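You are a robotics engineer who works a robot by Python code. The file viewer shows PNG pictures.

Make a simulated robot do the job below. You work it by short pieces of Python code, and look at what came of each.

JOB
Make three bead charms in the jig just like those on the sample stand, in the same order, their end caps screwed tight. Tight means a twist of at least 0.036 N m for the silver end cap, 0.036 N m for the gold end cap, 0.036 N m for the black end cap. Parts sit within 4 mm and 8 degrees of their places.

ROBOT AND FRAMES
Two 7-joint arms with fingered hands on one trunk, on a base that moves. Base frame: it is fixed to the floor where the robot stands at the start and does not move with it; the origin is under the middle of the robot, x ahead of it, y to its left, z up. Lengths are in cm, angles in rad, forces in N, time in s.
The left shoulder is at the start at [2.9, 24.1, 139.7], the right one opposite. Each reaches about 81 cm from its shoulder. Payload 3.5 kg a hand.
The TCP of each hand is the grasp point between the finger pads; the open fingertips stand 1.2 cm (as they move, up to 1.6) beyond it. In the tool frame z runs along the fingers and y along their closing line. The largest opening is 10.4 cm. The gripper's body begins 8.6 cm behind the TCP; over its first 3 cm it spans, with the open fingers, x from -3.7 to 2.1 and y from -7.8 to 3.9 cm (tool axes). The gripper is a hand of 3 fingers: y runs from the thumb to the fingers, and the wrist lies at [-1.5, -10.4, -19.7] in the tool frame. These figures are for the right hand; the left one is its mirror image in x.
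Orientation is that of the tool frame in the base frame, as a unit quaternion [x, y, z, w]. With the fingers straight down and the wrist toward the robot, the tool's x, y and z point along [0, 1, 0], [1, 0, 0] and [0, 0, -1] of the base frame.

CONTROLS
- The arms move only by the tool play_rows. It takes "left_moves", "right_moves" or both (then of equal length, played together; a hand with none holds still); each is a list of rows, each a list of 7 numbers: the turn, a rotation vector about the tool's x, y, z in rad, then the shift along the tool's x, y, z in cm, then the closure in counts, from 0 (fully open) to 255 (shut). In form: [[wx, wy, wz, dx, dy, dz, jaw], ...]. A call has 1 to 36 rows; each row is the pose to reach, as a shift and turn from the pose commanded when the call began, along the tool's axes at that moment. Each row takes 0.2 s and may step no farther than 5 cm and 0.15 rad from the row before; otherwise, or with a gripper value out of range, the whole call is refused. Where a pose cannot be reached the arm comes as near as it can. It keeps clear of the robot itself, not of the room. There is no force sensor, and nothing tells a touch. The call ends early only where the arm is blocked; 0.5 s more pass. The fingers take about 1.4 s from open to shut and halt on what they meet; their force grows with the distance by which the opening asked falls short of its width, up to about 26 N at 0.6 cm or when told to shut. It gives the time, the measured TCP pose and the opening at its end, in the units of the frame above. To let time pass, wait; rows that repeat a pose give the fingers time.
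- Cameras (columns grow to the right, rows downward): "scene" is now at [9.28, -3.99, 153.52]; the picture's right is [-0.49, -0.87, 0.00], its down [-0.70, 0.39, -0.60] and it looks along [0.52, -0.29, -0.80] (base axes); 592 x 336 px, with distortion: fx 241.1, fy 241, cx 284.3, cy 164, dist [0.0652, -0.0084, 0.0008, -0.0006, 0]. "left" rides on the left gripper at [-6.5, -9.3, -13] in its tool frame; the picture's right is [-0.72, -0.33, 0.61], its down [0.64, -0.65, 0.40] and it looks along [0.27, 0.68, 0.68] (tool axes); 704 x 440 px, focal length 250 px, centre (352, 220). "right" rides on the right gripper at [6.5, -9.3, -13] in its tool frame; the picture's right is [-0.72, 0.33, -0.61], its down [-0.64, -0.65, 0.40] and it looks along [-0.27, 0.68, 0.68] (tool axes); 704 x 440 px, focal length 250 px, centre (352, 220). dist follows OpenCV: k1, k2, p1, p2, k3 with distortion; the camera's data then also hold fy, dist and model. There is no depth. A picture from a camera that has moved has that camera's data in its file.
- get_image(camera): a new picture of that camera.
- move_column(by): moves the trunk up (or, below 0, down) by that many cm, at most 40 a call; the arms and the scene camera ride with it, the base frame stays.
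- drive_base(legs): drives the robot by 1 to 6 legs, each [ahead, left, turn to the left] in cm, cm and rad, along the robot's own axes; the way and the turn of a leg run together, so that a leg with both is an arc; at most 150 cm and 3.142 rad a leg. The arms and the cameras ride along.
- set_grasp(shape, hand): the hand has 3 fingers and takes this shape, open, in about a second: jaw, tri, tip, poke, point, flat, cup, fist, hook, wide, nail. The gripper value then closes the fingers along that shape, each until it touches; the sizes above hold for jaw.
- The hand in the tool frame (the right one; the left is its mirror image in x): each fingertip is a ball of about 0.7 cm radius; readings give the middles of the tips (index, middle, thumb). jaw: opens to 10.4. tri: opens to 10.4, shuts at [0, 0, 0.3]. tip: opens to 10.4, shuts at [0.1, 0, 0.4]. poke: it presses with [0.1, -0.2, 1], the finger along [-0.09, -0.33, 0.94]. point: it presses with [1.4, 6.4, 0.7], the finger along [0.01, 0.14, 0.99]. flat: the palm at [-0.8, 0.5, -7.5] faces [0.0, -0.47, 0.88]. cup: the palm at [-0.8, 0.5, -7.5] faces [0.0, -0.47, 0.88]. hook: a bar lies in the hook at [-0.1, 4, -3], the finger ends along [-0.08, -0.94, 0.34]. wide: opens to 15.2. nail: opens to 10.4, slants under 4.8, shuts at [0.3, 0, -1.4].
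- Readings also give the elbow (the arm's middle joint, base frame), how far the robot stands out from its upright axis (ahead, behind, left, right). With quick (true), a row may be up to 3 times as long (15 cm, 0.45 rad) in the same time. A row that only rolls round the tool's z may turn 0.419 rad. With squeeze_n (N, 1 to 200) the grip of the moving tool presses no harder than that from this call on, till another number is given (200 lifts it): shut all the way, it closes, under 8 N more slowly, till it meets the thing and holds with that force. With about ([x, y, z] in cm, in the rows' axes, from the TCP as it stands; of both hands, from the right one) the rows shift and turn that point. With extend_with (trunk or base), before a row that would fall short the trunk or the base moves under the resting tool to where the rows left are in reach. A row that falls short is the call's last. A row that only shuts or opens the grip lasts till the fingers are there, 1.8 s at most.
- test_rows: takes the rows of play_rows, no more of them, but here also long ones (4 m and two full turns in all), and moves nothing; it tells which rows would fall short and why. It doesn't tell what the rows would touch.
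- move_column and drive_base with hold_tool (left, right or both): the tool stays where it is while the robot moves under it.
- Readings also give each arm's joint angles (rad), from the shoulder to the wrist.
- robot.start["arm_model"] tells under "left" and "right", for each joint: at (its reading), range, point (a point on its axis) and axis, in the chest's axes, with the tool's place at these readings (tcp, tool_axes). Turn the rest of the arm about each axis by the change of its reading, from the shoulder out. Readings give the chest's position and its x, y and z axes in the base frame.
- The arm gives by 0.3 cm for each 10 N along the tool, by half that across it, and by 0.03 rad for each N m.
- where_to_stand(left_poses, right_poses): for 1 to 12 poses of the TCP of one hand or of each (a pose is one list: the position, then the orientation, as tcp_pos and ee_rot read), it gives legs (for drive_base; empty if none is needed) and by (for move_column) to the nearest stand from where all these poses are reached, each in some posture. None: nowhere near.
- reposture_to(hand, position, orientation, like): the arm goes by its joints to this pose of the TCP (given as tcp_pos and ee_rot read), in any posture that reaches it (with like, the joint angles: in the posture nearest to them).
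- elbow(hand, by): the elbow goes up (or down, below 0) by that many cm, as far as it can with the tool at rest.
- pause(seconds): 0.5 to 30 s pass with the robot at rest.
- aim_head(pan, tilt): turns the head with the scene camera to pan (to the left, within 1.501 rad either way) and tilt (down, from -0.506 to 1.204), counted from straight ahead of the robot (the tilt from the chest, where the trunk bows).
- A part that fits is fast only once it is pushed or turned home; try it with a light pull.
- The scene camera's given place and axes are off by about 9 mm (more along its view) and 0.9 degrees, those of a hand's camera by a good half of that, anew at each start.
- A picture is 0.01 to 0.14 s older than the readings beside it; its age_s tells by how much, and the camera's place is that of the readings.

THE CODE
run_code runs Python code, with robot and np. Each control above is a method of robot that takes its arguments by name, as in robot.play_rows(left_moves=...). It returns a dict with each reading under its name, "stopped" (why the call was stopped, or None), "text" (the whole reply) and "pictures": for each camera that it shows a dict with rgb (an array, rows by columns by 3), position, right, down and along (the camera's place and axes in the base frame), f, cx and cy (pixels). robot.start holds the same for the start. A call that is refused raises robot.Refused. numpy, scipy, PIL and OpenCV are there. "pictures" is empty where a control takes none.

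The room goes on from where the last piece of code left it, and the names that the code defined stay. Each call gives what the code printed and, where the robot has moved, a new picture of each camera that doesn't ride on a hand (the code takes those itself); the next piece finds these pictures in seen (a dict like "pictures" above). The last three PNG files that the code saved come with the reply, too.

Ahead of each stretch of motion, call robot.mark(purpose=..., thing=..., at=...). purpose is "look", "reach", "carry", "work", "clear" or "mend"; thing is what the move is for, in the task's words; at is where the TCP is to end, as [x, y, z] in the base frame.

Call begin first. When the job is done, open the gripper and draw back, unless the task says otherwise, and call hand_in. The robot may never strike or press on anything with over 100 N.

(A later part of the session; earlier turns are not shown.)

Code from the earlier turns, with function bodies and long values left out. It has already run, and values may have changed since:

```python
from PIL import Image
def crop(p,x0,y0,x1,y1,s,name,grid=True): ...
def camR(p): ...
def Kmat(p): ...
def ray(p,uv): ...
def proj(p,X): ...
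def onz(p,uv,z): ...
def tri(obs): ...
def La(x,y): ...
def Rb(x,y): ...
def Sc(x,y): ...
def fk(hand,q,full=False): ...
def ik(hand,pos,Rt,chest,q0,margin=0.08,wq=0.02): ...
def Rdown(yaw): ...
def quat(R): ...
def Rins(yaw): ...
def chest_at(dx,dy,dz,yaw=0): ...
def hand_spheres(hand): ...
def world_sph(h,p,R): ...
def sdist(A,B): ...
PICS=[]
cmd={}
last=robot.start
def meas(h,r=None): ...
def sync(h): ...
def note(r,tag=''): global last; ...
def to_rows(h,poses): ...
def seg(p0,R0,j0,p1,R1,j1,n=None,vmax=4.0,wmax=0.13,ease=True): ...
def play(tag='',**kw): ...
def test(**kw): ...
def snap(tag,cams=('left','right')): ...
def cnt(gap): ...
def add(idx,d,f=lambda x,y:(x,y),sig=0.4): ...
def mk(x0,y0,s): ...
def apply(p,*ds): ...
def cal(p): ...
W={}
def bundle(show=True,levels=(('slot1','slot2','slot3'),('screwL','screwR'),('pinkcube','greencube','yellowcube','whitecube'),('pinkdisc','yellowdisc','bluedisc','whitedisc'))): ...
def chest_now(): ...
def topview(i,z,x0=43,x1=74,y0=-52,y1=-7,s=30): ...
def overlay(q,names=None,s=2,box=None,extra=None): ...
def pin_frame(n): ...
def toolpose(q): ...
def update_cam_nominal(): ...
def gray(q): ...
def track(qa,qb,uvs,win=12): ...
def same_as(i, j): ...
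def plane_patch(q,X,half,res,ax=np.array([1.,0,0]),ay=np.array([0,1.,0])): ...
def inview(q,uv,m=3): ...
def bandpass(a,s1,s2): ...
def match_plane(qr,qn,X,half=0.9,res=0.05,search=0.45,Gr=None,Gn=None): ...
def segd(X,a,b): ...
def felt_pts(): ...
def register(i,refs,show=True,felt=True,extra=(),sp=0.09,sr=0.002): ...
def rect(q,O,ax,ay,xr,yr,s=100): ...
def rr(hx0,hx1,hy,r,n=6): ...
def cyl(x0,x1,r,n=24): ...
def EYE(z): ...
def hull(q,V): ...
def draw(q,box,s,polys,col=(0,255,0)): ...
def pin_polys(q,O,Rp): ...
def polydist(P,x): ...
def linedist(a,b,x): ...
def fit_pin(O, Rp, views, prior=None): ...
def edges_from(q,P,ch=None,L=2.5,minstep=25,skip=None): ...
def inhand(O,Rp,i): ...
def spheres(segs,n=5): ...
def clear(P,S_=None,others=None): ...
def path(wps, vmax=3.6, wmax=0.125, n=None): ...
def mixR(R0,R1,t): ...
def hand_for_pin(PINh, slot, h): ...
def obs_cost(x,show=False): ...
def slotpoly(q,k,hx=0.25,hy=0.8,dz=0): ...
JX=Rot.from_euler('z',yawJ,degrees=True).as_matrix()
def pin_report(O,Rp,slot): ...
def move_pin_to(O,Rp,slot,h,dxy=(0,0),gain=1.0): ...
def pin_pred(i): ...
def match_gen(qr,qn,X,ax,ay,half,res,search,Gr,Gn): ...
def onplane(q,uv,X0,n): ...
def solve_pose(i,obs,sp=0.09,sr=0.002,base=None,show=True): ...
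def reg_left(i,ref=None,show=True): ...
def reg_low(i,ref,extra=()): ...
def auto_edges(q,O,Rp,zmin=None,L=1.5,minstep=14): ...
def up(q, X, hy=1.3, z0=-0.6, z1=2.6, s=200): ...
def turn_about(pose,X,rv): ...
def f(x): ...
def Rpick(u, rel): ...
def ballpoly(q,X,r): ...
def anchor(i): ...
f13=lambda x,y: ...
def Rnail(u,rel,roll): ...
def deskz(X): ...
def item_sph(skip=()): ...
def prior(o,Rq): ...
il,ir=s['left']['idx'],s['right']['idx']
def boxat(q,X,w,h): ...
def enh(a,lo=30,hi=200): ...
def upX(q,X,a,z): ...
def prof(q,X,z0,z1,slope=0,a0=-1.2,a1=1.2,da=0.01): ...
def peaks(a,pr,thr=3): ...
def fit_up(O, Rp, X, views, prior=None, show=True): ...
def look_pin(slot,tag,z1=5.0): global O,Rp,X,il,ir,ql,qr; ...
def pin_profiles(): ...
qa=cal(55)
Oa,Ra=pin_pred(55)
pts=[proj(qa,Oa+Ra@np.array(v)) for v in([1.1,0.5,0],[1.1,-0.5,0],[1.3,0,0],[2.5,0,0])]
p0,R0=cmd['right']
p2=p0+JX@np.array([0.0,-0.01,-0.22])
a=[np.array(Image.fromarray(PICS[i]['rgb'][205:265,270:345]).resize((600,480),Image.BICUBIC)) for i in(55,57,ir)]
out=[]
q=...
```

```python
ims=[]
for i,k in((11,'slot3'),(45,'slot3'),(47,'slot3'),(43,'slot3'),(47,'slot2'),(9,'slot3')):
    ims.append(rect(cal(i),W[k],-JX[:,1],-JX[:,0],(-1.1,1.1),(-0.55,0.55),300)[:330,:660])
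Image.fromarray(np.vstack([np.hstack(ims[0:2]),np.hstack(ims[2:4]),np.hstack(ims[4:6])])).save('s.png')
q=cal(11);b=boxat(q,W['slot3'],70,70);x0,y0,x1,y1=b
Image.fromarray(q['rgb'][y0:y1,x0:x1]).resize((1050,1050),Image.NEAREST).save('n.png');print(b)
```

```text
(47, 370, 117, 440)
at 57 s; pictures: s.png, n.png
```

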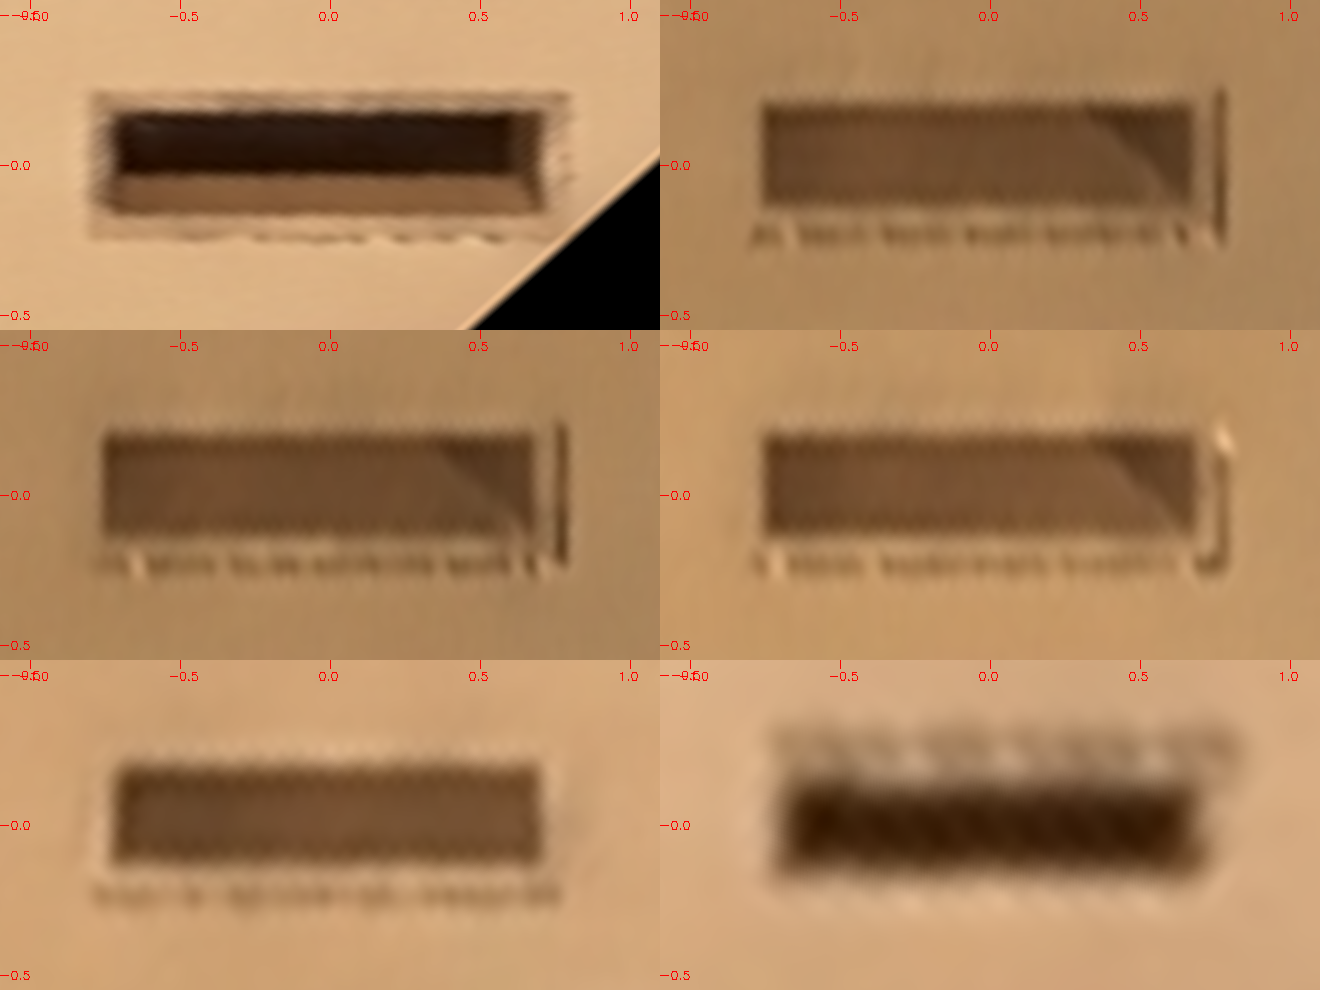

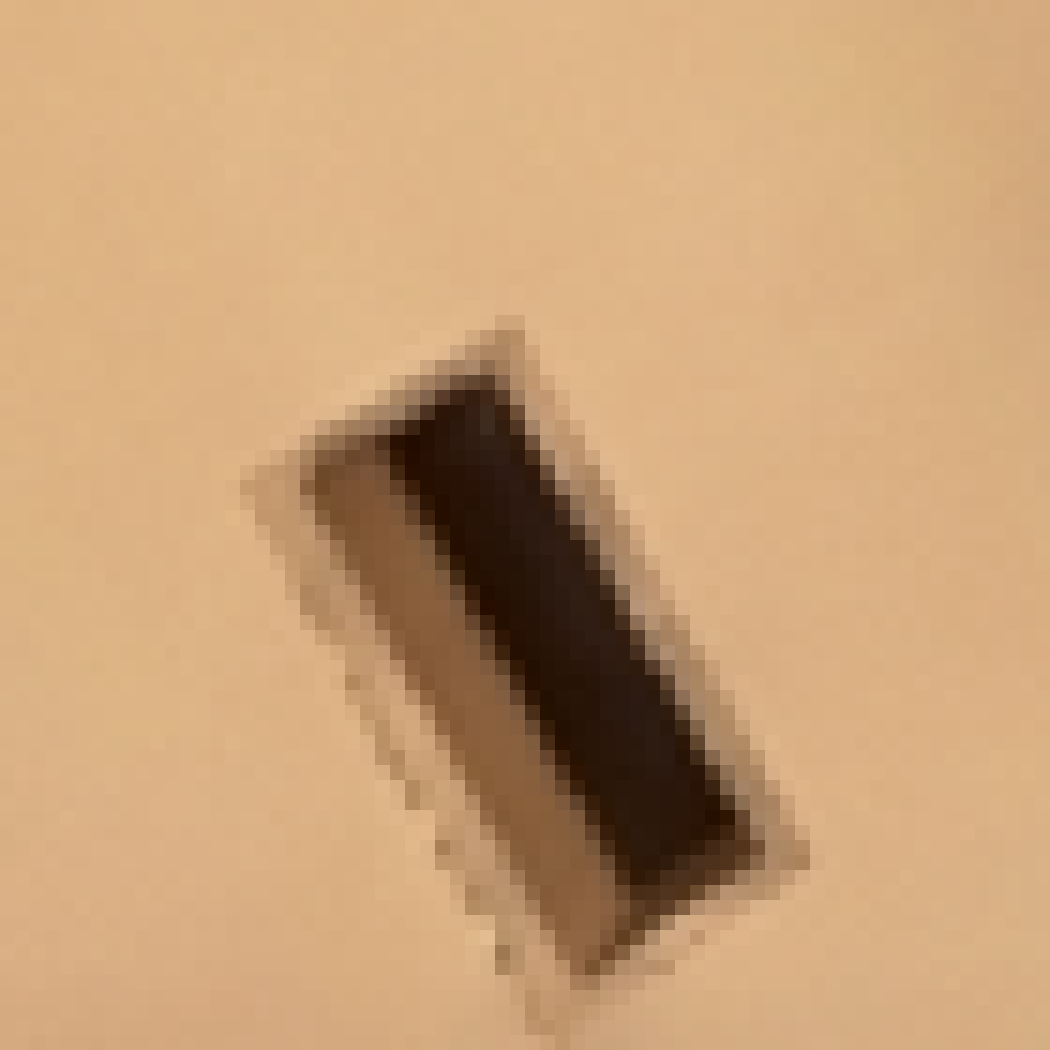

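```python
p0,R0=cmd['right'];p1=p0+[0,0,0.25];p2=p0+JX@np.array([-0.08,-0.04,0.3])
robot.mark(purpose='carry',thing='silver pin',at=[float(v) for v in p2])
play('ease',right=[(p1,R0,255),(p2,R0,255)])
look_pin('slot1','ease');pin_profiles()
a=[np.array(Image.fromarray(PICS[i]['rgb'][205:285,270:370]).resize((600,480),Image.BICUBIC)) for i in(57,59,ir)]
Image.fromarray(np.hstack([enh(v,30,200) for v in a])).save('r.png');print(track(PICS[57],PICS[ir],pts,6))
q=last;print(fk('right',np.array(q['right_joint angles']))[0],q['right_fingertips'])
```

```text
ease right t 58.1 pos [ 50.12 -21.92  82.12] err [-0.016 -0.155 -0.223] roterr [-0.001  0.003 -0.001] gap 0.02 q [0.749, 0.62, -1.576, 2.197, -0.852, -1.447, 0.072]
60 61
reg 60 left 25 med 0.07 max 4.05 [ 0.013 -0.039  0.035] [-1.7   -1.073 -0.97 ]
reg 61 right 7 med 0.08 max 0.3 [0.034 0.03  0.15 ] [1.304 0.187 1.079]
cam-based err [-0.046 -0.044 -0.059]
plate end rel slot (jig axes) [-0.144 -0.029 -0.014] tilt rotvec deg (jig axes) [ 0.311 -0.028  0.135]
L 0.43 [(-0.64, 7), (-0.55, 70), (-0.47, 10), (-0.4, 53), (-0.04, 6), (0.15, 19), (0.29, 33), (0.55, 7), (0.75, 110), (0.84, 10)]
L 0.73 [(-0.84, 8), (-0.71, 8), (-0.55, 15), (-0.48, 16), (-0.4, 46), (-0.05, 85), (0.21, 36), (0.42, 104), (0.67, 10), (0.76, 107), (0.86, 9)]
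L 0.93 [(-0.63, 10), (-0.55, 10), (-0.48, 11), (-0.4, 17), (-0.12, 8), (-0.01, 47), (0.1, 8), (0.19, 20), (0.28, 62), (0.44, 11), (0.53, 7), (0.76, 49), (0.91, 7)]
L 1.28 [(-0.75, 48), (-0.66, 15), (-0.57, 27), (-0.41, 20), (-0.16, 6), (0.86, 13)]
L 2.41 [(-0.94, 19), (-0.86, 17), (-0.77, 23), (-0.69, 17), (-0.62, 20), (-0.56, 10), (-0.5, 7), (-0.45, 6), (-0.31, 23), (-0.22, 14), (-0.15, 10), (-0.06, 48), (0.02, 24), (0.18, 6), (0.26, 38), (0.45, 23), (0.51, 10), (0.61, 13), (0.67, 15), (0.74, 20), (0.82, 13), (0.9, 16)]
L 2.88 [(-0.91, 10), (-0.82, 6), (-0.75, 13), (-0.27, 8), (-0.16, 7), (-0.06, 62), (0.02, 12), (0.17, 9), (0.27, 38)]
L 3.48 [(-0.86, 6), (-0.73, 6), (-0.31, 6), (-0.04, 24), (0.03, 10), (0.29, 9), (0.45, 6), (0.56, 6)]
R 0.43 [(-0.9, 43), (-0.82, 18), (-0.74, 15), (-0.62, 29), (-0.05, 35), (0.08, 36), (0.79, 17)]
R 0.73 [(-0.26, 11), (-0.17, 63), (-0.08, 62), (0.01, 9), (0.08, 9), (0.75, 10), (0.86, 13)]
R 0.93 [(-0.63, 10), (-0.23, 22), (-0.16, 26), (-0.08, 17), (-0.01, 8), (0.06, 7), (0.34, 8), (0.8, 7)]
R 1.28 [(-0.64, 21), (0.76, 35)]
R 2.41 [(-0.09, 11)]
R 2.88 [(-0.09, 19), (0.22, 26)]
R 3.48 [(-0.11, 11), (-0.03, 8), (0.22, 7)]
[[ 1.586  2.005  0.987]
 [ 1.204  3.325  0.946]
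 [ 1.882  2.146  0.92 ]
 [-2.248 -0.884  0.687]]
[ 43.915 -11.884 -22.44 ] [[0.37, 0.35, -1.31], [-0.82, -0.26, -5.72], [0.13, -0.93, -1.47]]
at 58 s; pictures: scene, up.png, r.png
```

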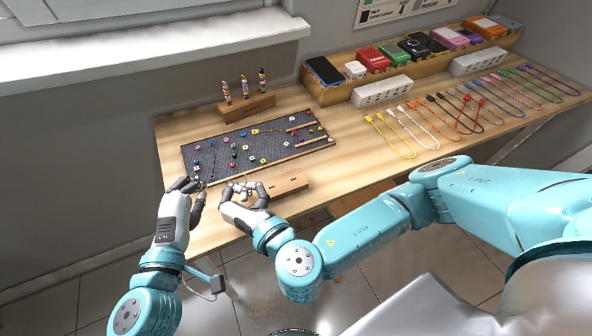

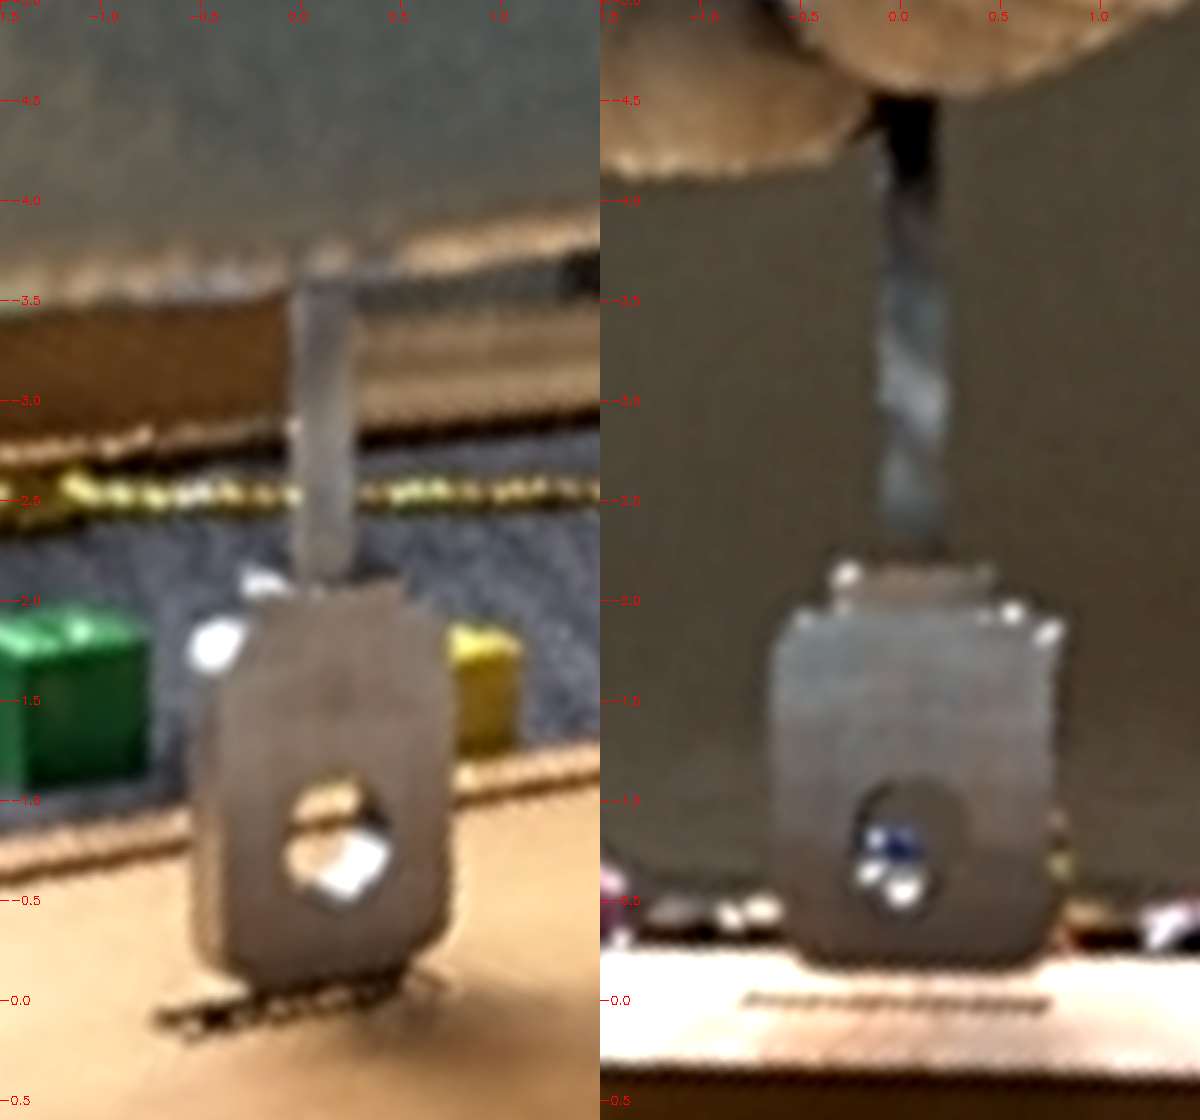

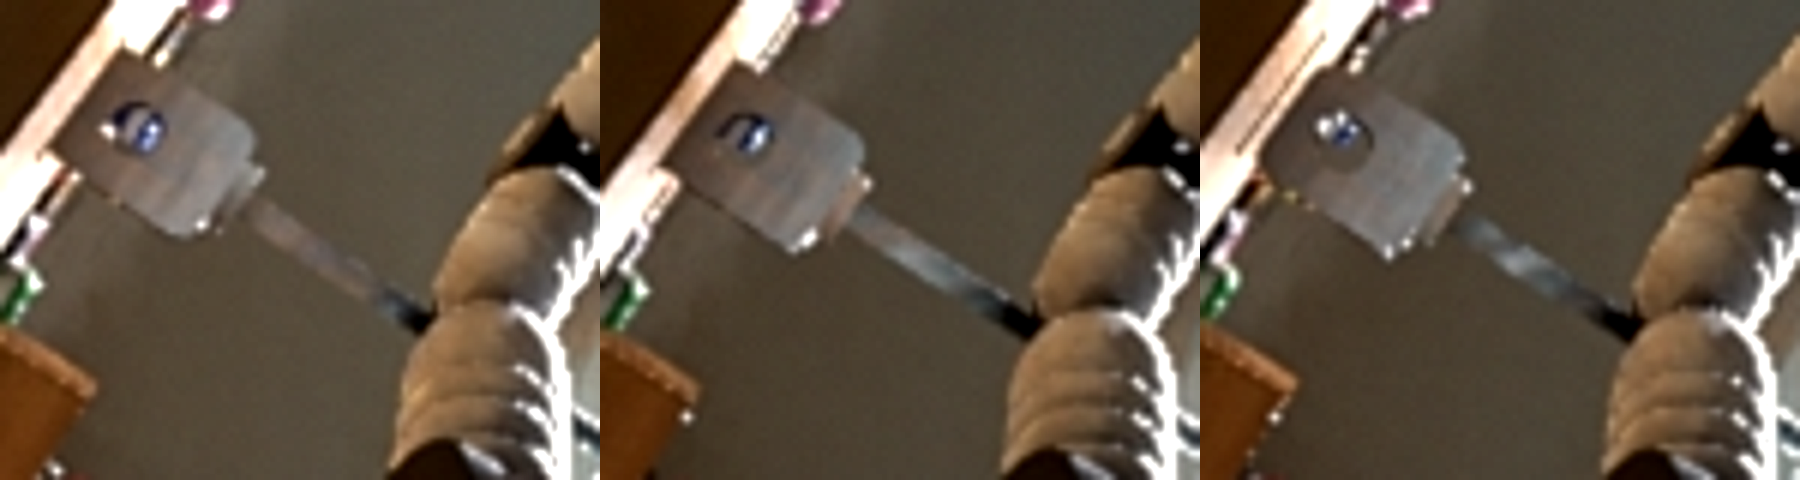

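```python
def tap(dx,dy,dz,slot='slot1',z1=-0.05):
    ip=ir;p0,R0=cmd['right'];p1=p0+JX@np.array([dx,dy,z1]);p2=p0+JX@np.array([dx,dy,dz])
    robot.mark(purpose='carry',thing=CUR,at=[float(v) for v in p2])
    play('tap',right=[(p1,R0,255),(p2,R0,255)])
    look_pin(slot,'tap');pin_profiles()
    a=[np.array(Image.fromarray(PICS[i]['rgb'][205:285,270:370]).resize((800,640),Image.BICUBIC)) for i in(ip,ir)]
    Image.fromarray(np.hstack([enh(v,30,200) for v in a])).save('r.png');print(track(PICS[ip],PICS[ir],pts,6))
    q=last;print(fk('right',np.array(q['right_joint angles']))[0],q['right_fingertips'])
CUR='silver pin'
tap(0.012,0.075,-0.34)
```

```text
tap right t 58.8 pos [ 50.12 -21.56  81.8 ] err [ 0.011  0.175 -0.143] roterr [ 0.002 -0.     0.   ] gap 0.02 q [0.744, 0.613, -1.578, 2.183, -0.857, -1.442, 0.077]
62 63
reg 62 left 23 med 0.07 max 4.19 [ 0.004 -0.031  0.028] [-1.68  -1.099 -0.798]
reg 63 right 7 med 0.12 max 0.24 [ 0.043  0.062 -0.041] [-2.321 -0.093 -0.038]
cam-based err [ 0.125  0.104 -0.021]
plate end rel slot (jig axes) [-0.009  0.161 -0.377] tilt rotvec deg (jig axes) [ 0.28  -0.121  0.041]
L 0.07 [(-0.71, 72), (-0.55, 67), (-0.21, 44), (-0.02, 39), (0.1, 16), (0.21, 65), (0.32, 6), (0.39, 6), (0.6, 51), (0.8, 10)]
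L 0.37 [(-0.7, 81), (-0.63, 15), (-0.55, 57), (-0.21, 105), (-0.1, 12), (0.05, 22), (0.15, 74), (0.27, 42), (0.51, 14), (0.61, 136), (0.69, 11)]
L 0.57 [(-0.86, 14), (-0.7, 88), (-0.62, 17), (-0.55, 33), (-0.13, 42), (0.0, 19), (0.13, 87), (0.26, 13), (0.52, 14), (0.61, 127), (0.69, 11)]
L 0.92 [(-0.76, 7), (-0.68, 25), (-0.61, 7), (0.61, 76), (0.76, 7), (0.87, 6)]
L 2.05 [(-0.81, 11), (-0.71, 6), (-0.58, 11), (-0.2, 24), (-0.12, 16), (0.14, 10), (0.43, 11), (0.53, 6), (0.8, 11)]
L 2.52 [(-0.88, 19), (-0.81, 14), (-0.73, 14), (-0.64, 18), (-0.57, 8), (-0.51, 17), (-0.44, 8), (-0.33, 24), (-0.2, 35), (-0.11, 10), (0.03, 12), (0.11, 18), (0.19, 19), (0.26, 15), (0.32, 22), (0.41, 14), (0.5, 15), (0.56, 11), (0.66, 15), (0.72, 15), (0.78, 13), (0.84, 20), (0.92, 10)]
L 3.12 [(-0.63, 7), (-0.37, 9), (-0.27, 6), (-0.05, 7), (0.13, 9), (0.28, 11), (0.53, 7)]
R 0.07 [(-0.89, 14), (-0.79, 103), (-0.36, 10), (-0.25, 46), (-0.04, 22), (0.15, 33), (0.51, 7), (0.6, 88), (0.77, 16), (0.89, 13), (0.95, 9)]
R 0.37 [(-0.8, 8), (-0.43, 20), (-0.34, 26), (0.05, 6), (0.57, 20), (0.65, 10)]
R 0.57 [(-0.39, 9), (-0.23, 28), (-0.13, 31), (0.56, 8)]
R 0.92 [(-0.82, 14), (0.57, 21)]
R 2.05 [(-0.26, 22), (0.06, 15)]
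R 2.52 [(-0.27, 21), (0.05, 30)]
R 3.12 [(-0.28, 16), (-0.06, 6), (0.05, 19)]
[[-1.167 -1.291  0.952]
 [-0.801 -1.342  0.93 ]
 [-1.173 -1.36   0.899]
 [ 0.023 -0.03   0.861]]
[ 43.969 -11.686 -22.835] [[0.33, 0.42, -1.43], [-0.82, -0.26, -5.72], [0.24, -0.71, -1.49]]
at 59 s; pictures: scene, up.png, r.png
```

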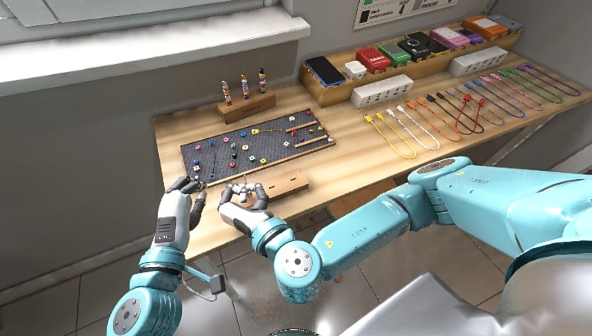

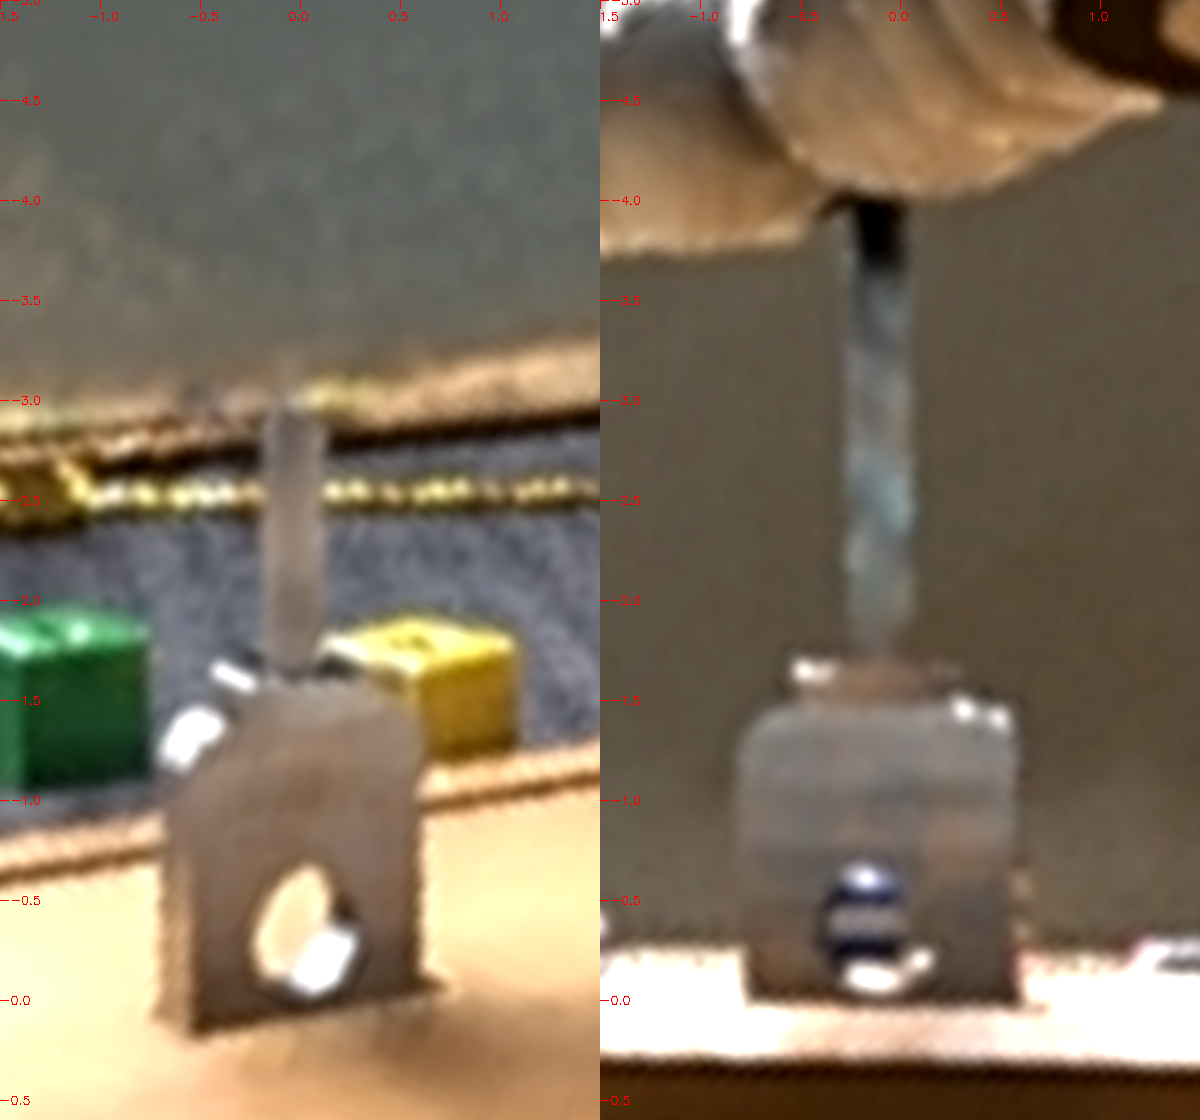

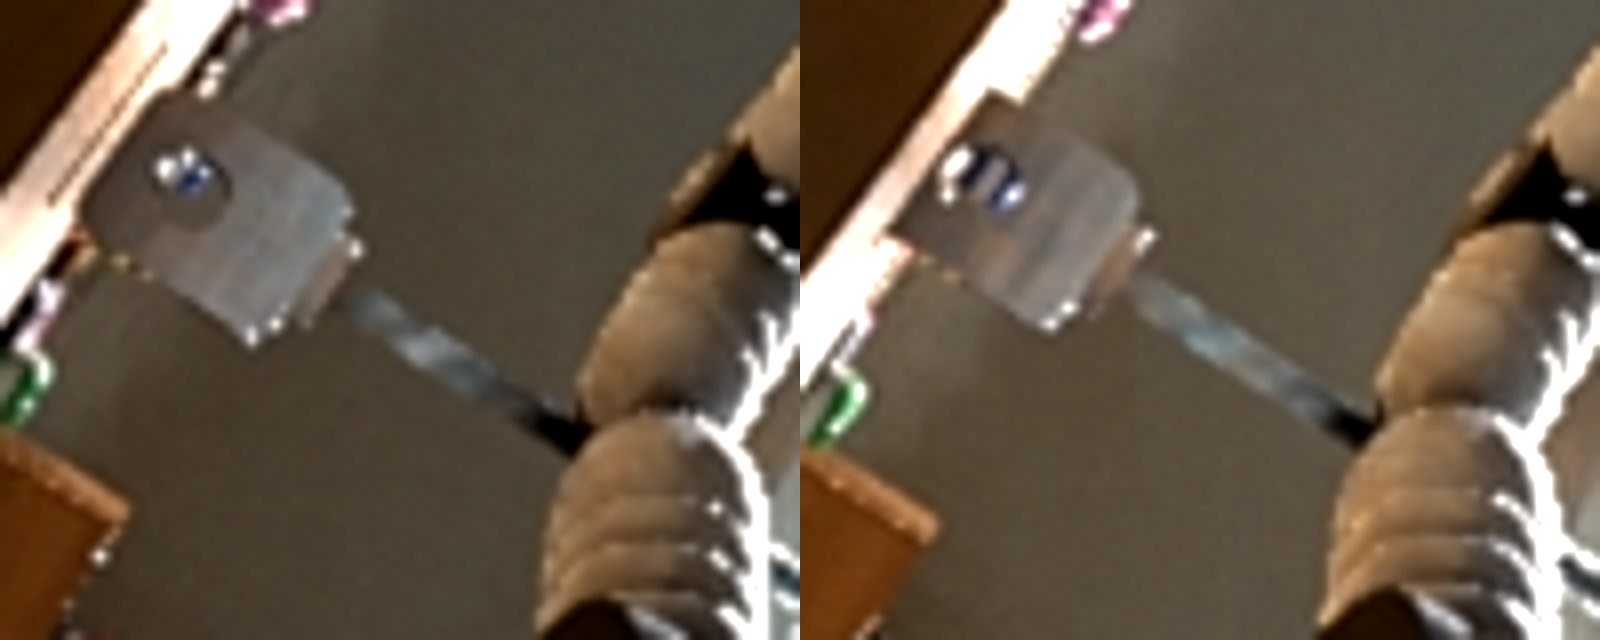

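```python
p0,R0=cmd['right'];P=[(p0+JX@np.array([0,-0.06*min(1,k/2),-1.1*k/4]),R0,255) for k in range(1,5)]
robot.mark(purpose='carry',thing=CUR,at=[float(v) for v in P[-1][0]])
ip=ir;play('seat',right=P)
look_pin('slot1','seat')
a=[np.array(Image.fromarray(PICS[i]['rgb'][205:285,270:370]).resize((800,640),Image.BICUBIC)) for i in(ip,ir)]
Image.fromarray(np.hstack([enh(v,30,200) for v in a])).save('r.png');print(last['right_fingertips'])
```

```text
seat right t 59.9 pos [ 50.02 -21.89  80.77] err [-0.208 -0.199 -0.052] roterr [0.002 0.001 0.002] gap 0.02 q [0.73, 0.62, -1.585, 2.155, -0.881, -1.424, 0.108]
64 65
reg 64 left 18 med 0.1 max 0.44 [ 0.016 -0.024  0.045] [-1.843 -1.261 -0.592]
reg 65 right 5 med 0.06 max 0.18 [-0.01 -0.04 -0.06] [-1.011  0.124 -0.329]
cam-based err [-0.072 -0.25   0.052]
plate end rel slot (jig axes) [-0.048 -0.14  -1.427] tilt rotvec deg (jig axes) [ 0.464 -0.21   0.076]
[[0.33, 0.42, -1.43], [-0.82, -0.26, -5.72], [0.34, -0.77, -1.52]]
at 60 s; pictures: scene, up.png, r.png
```

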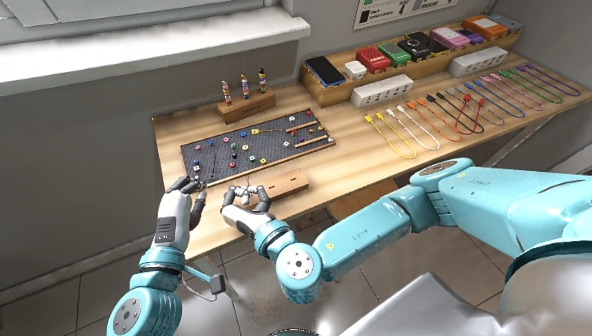

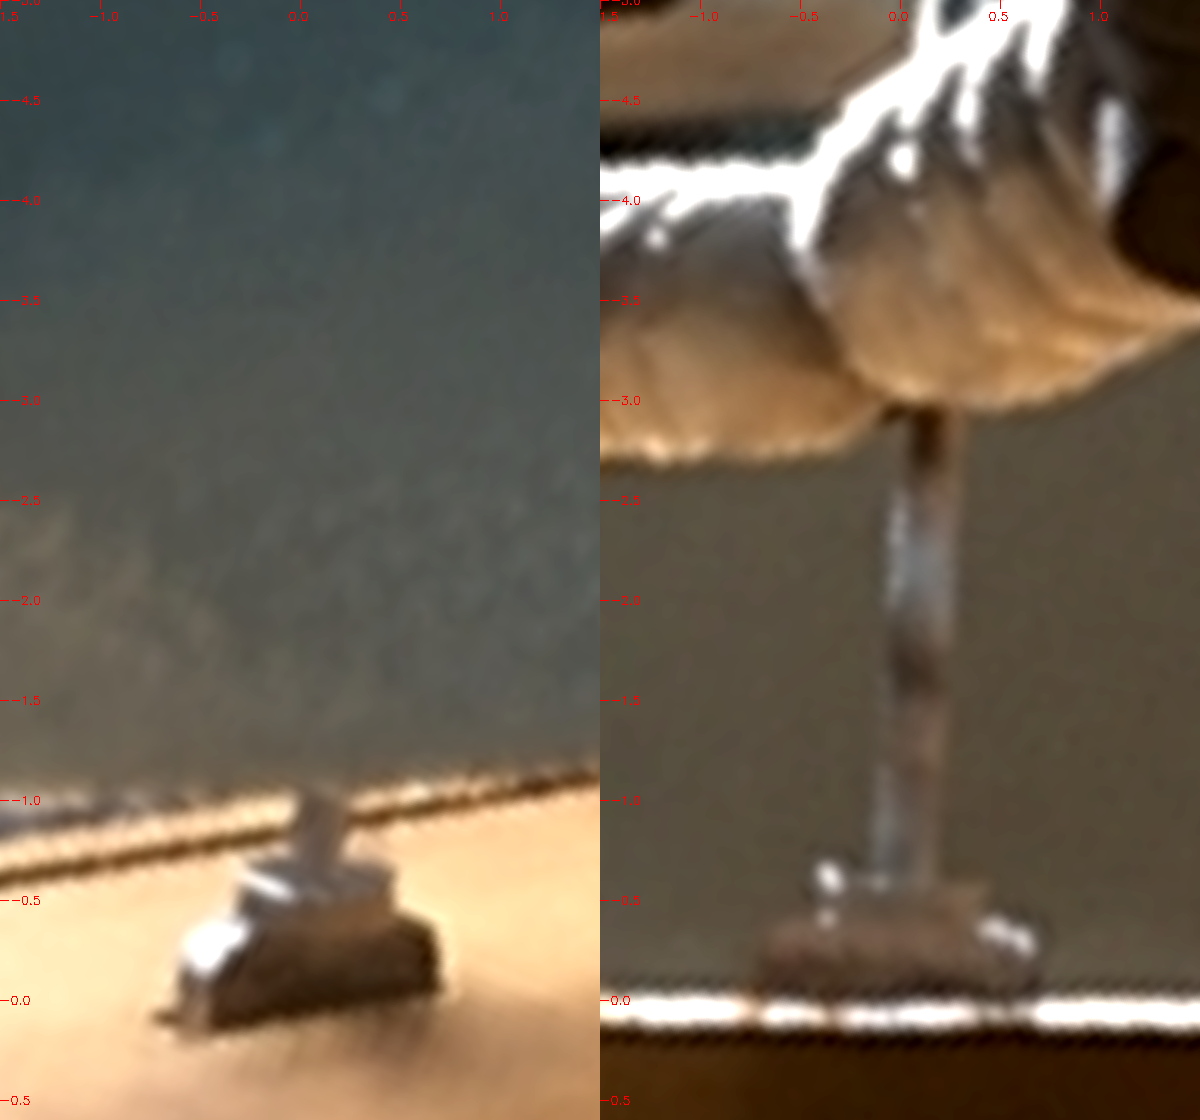

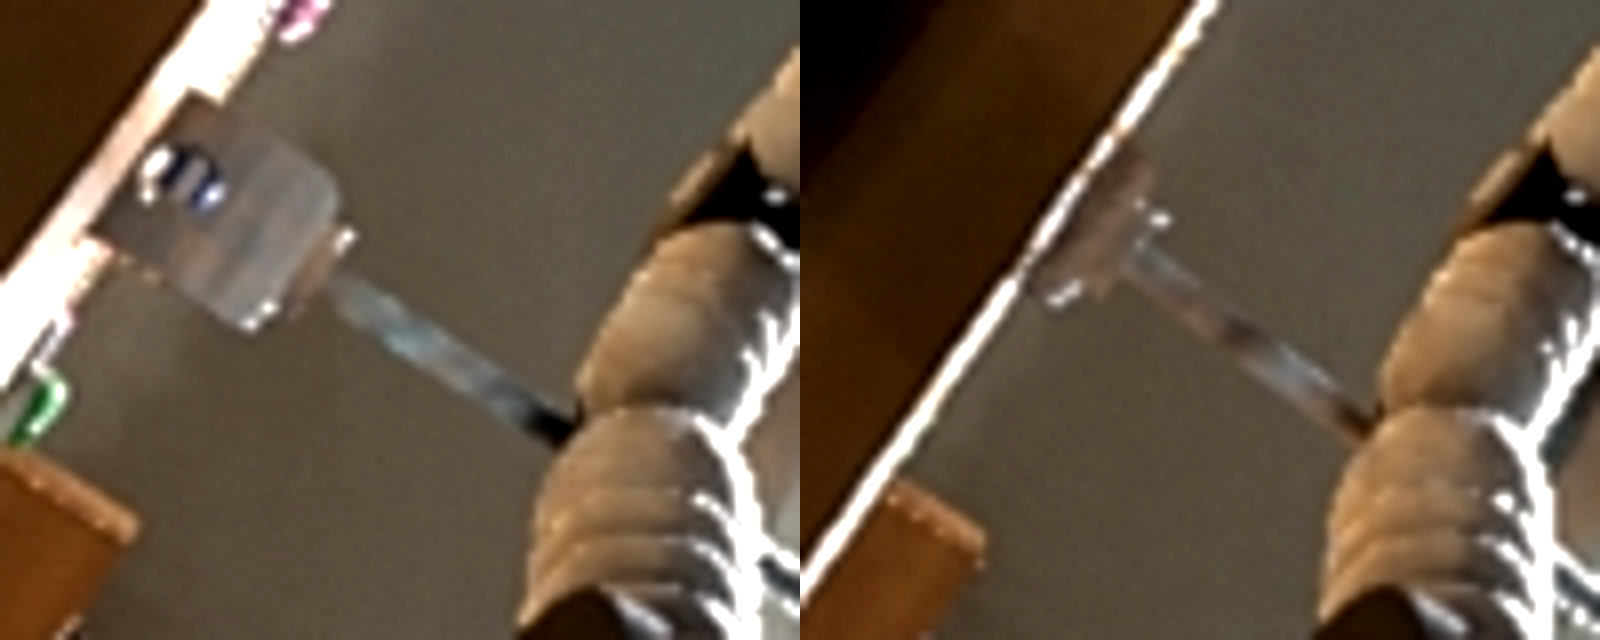

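```python
p0,R0=cmd['right'];P=[(p0+JX@np.array([0.03,0.14,-0.08]),R0,255),(p0+JX@np.array([0.04,0.15,-0.3]),R0,255)]
robot.mark(purpose='work',thing=CUR,at=[float(v) for v in P[-1][0]])
ip=ir;play('home',right=P)
look_pin('slot1','home')
a=[np.array(Image.fromarray(PICS[i]['rgb'][205:285,270:370]).resize((800,640),Image.BICUBIC)) for i in(ip,ir)]
Image.fromarray(np.hstack([enh(v,30,200) for v in a])).save('r.png');print(last['right_fingertips'])
```

```text
home right t 60.6 pos [ 50.2  -21.8   80.54] err [-0.011 -0.004 -0.034] roterr [-0.001  0.003  0.001] gap 0.02 q [0.728, 0.609, -1.583, 2.14, -0.883, -1.421, 0.112]
66 67
reg 66 left 14 med 0.05 max 0.41 [ 0.01  -0.03   0.031] [-1.632 -1.21  -0.697]
reg 67 right 7 med 0.26 max 0.37 [ 0.05  -0.138 -0.053] [-0.819  0.08   0.331]
cam-based err [-0.001  0.115  0.083]
plate end rel slot (jig axes) [-0.023  0.104 -1.644] tilt rotvec deg (jig axes) [ 0.219 -0.178  0.049]
[[0.33, 0.42, -1.43], [-0.82, -0.26, -5.72], [0.23, -0.94, -1.46]]
at 61 s; pictures: scene, up.png, r.png
```

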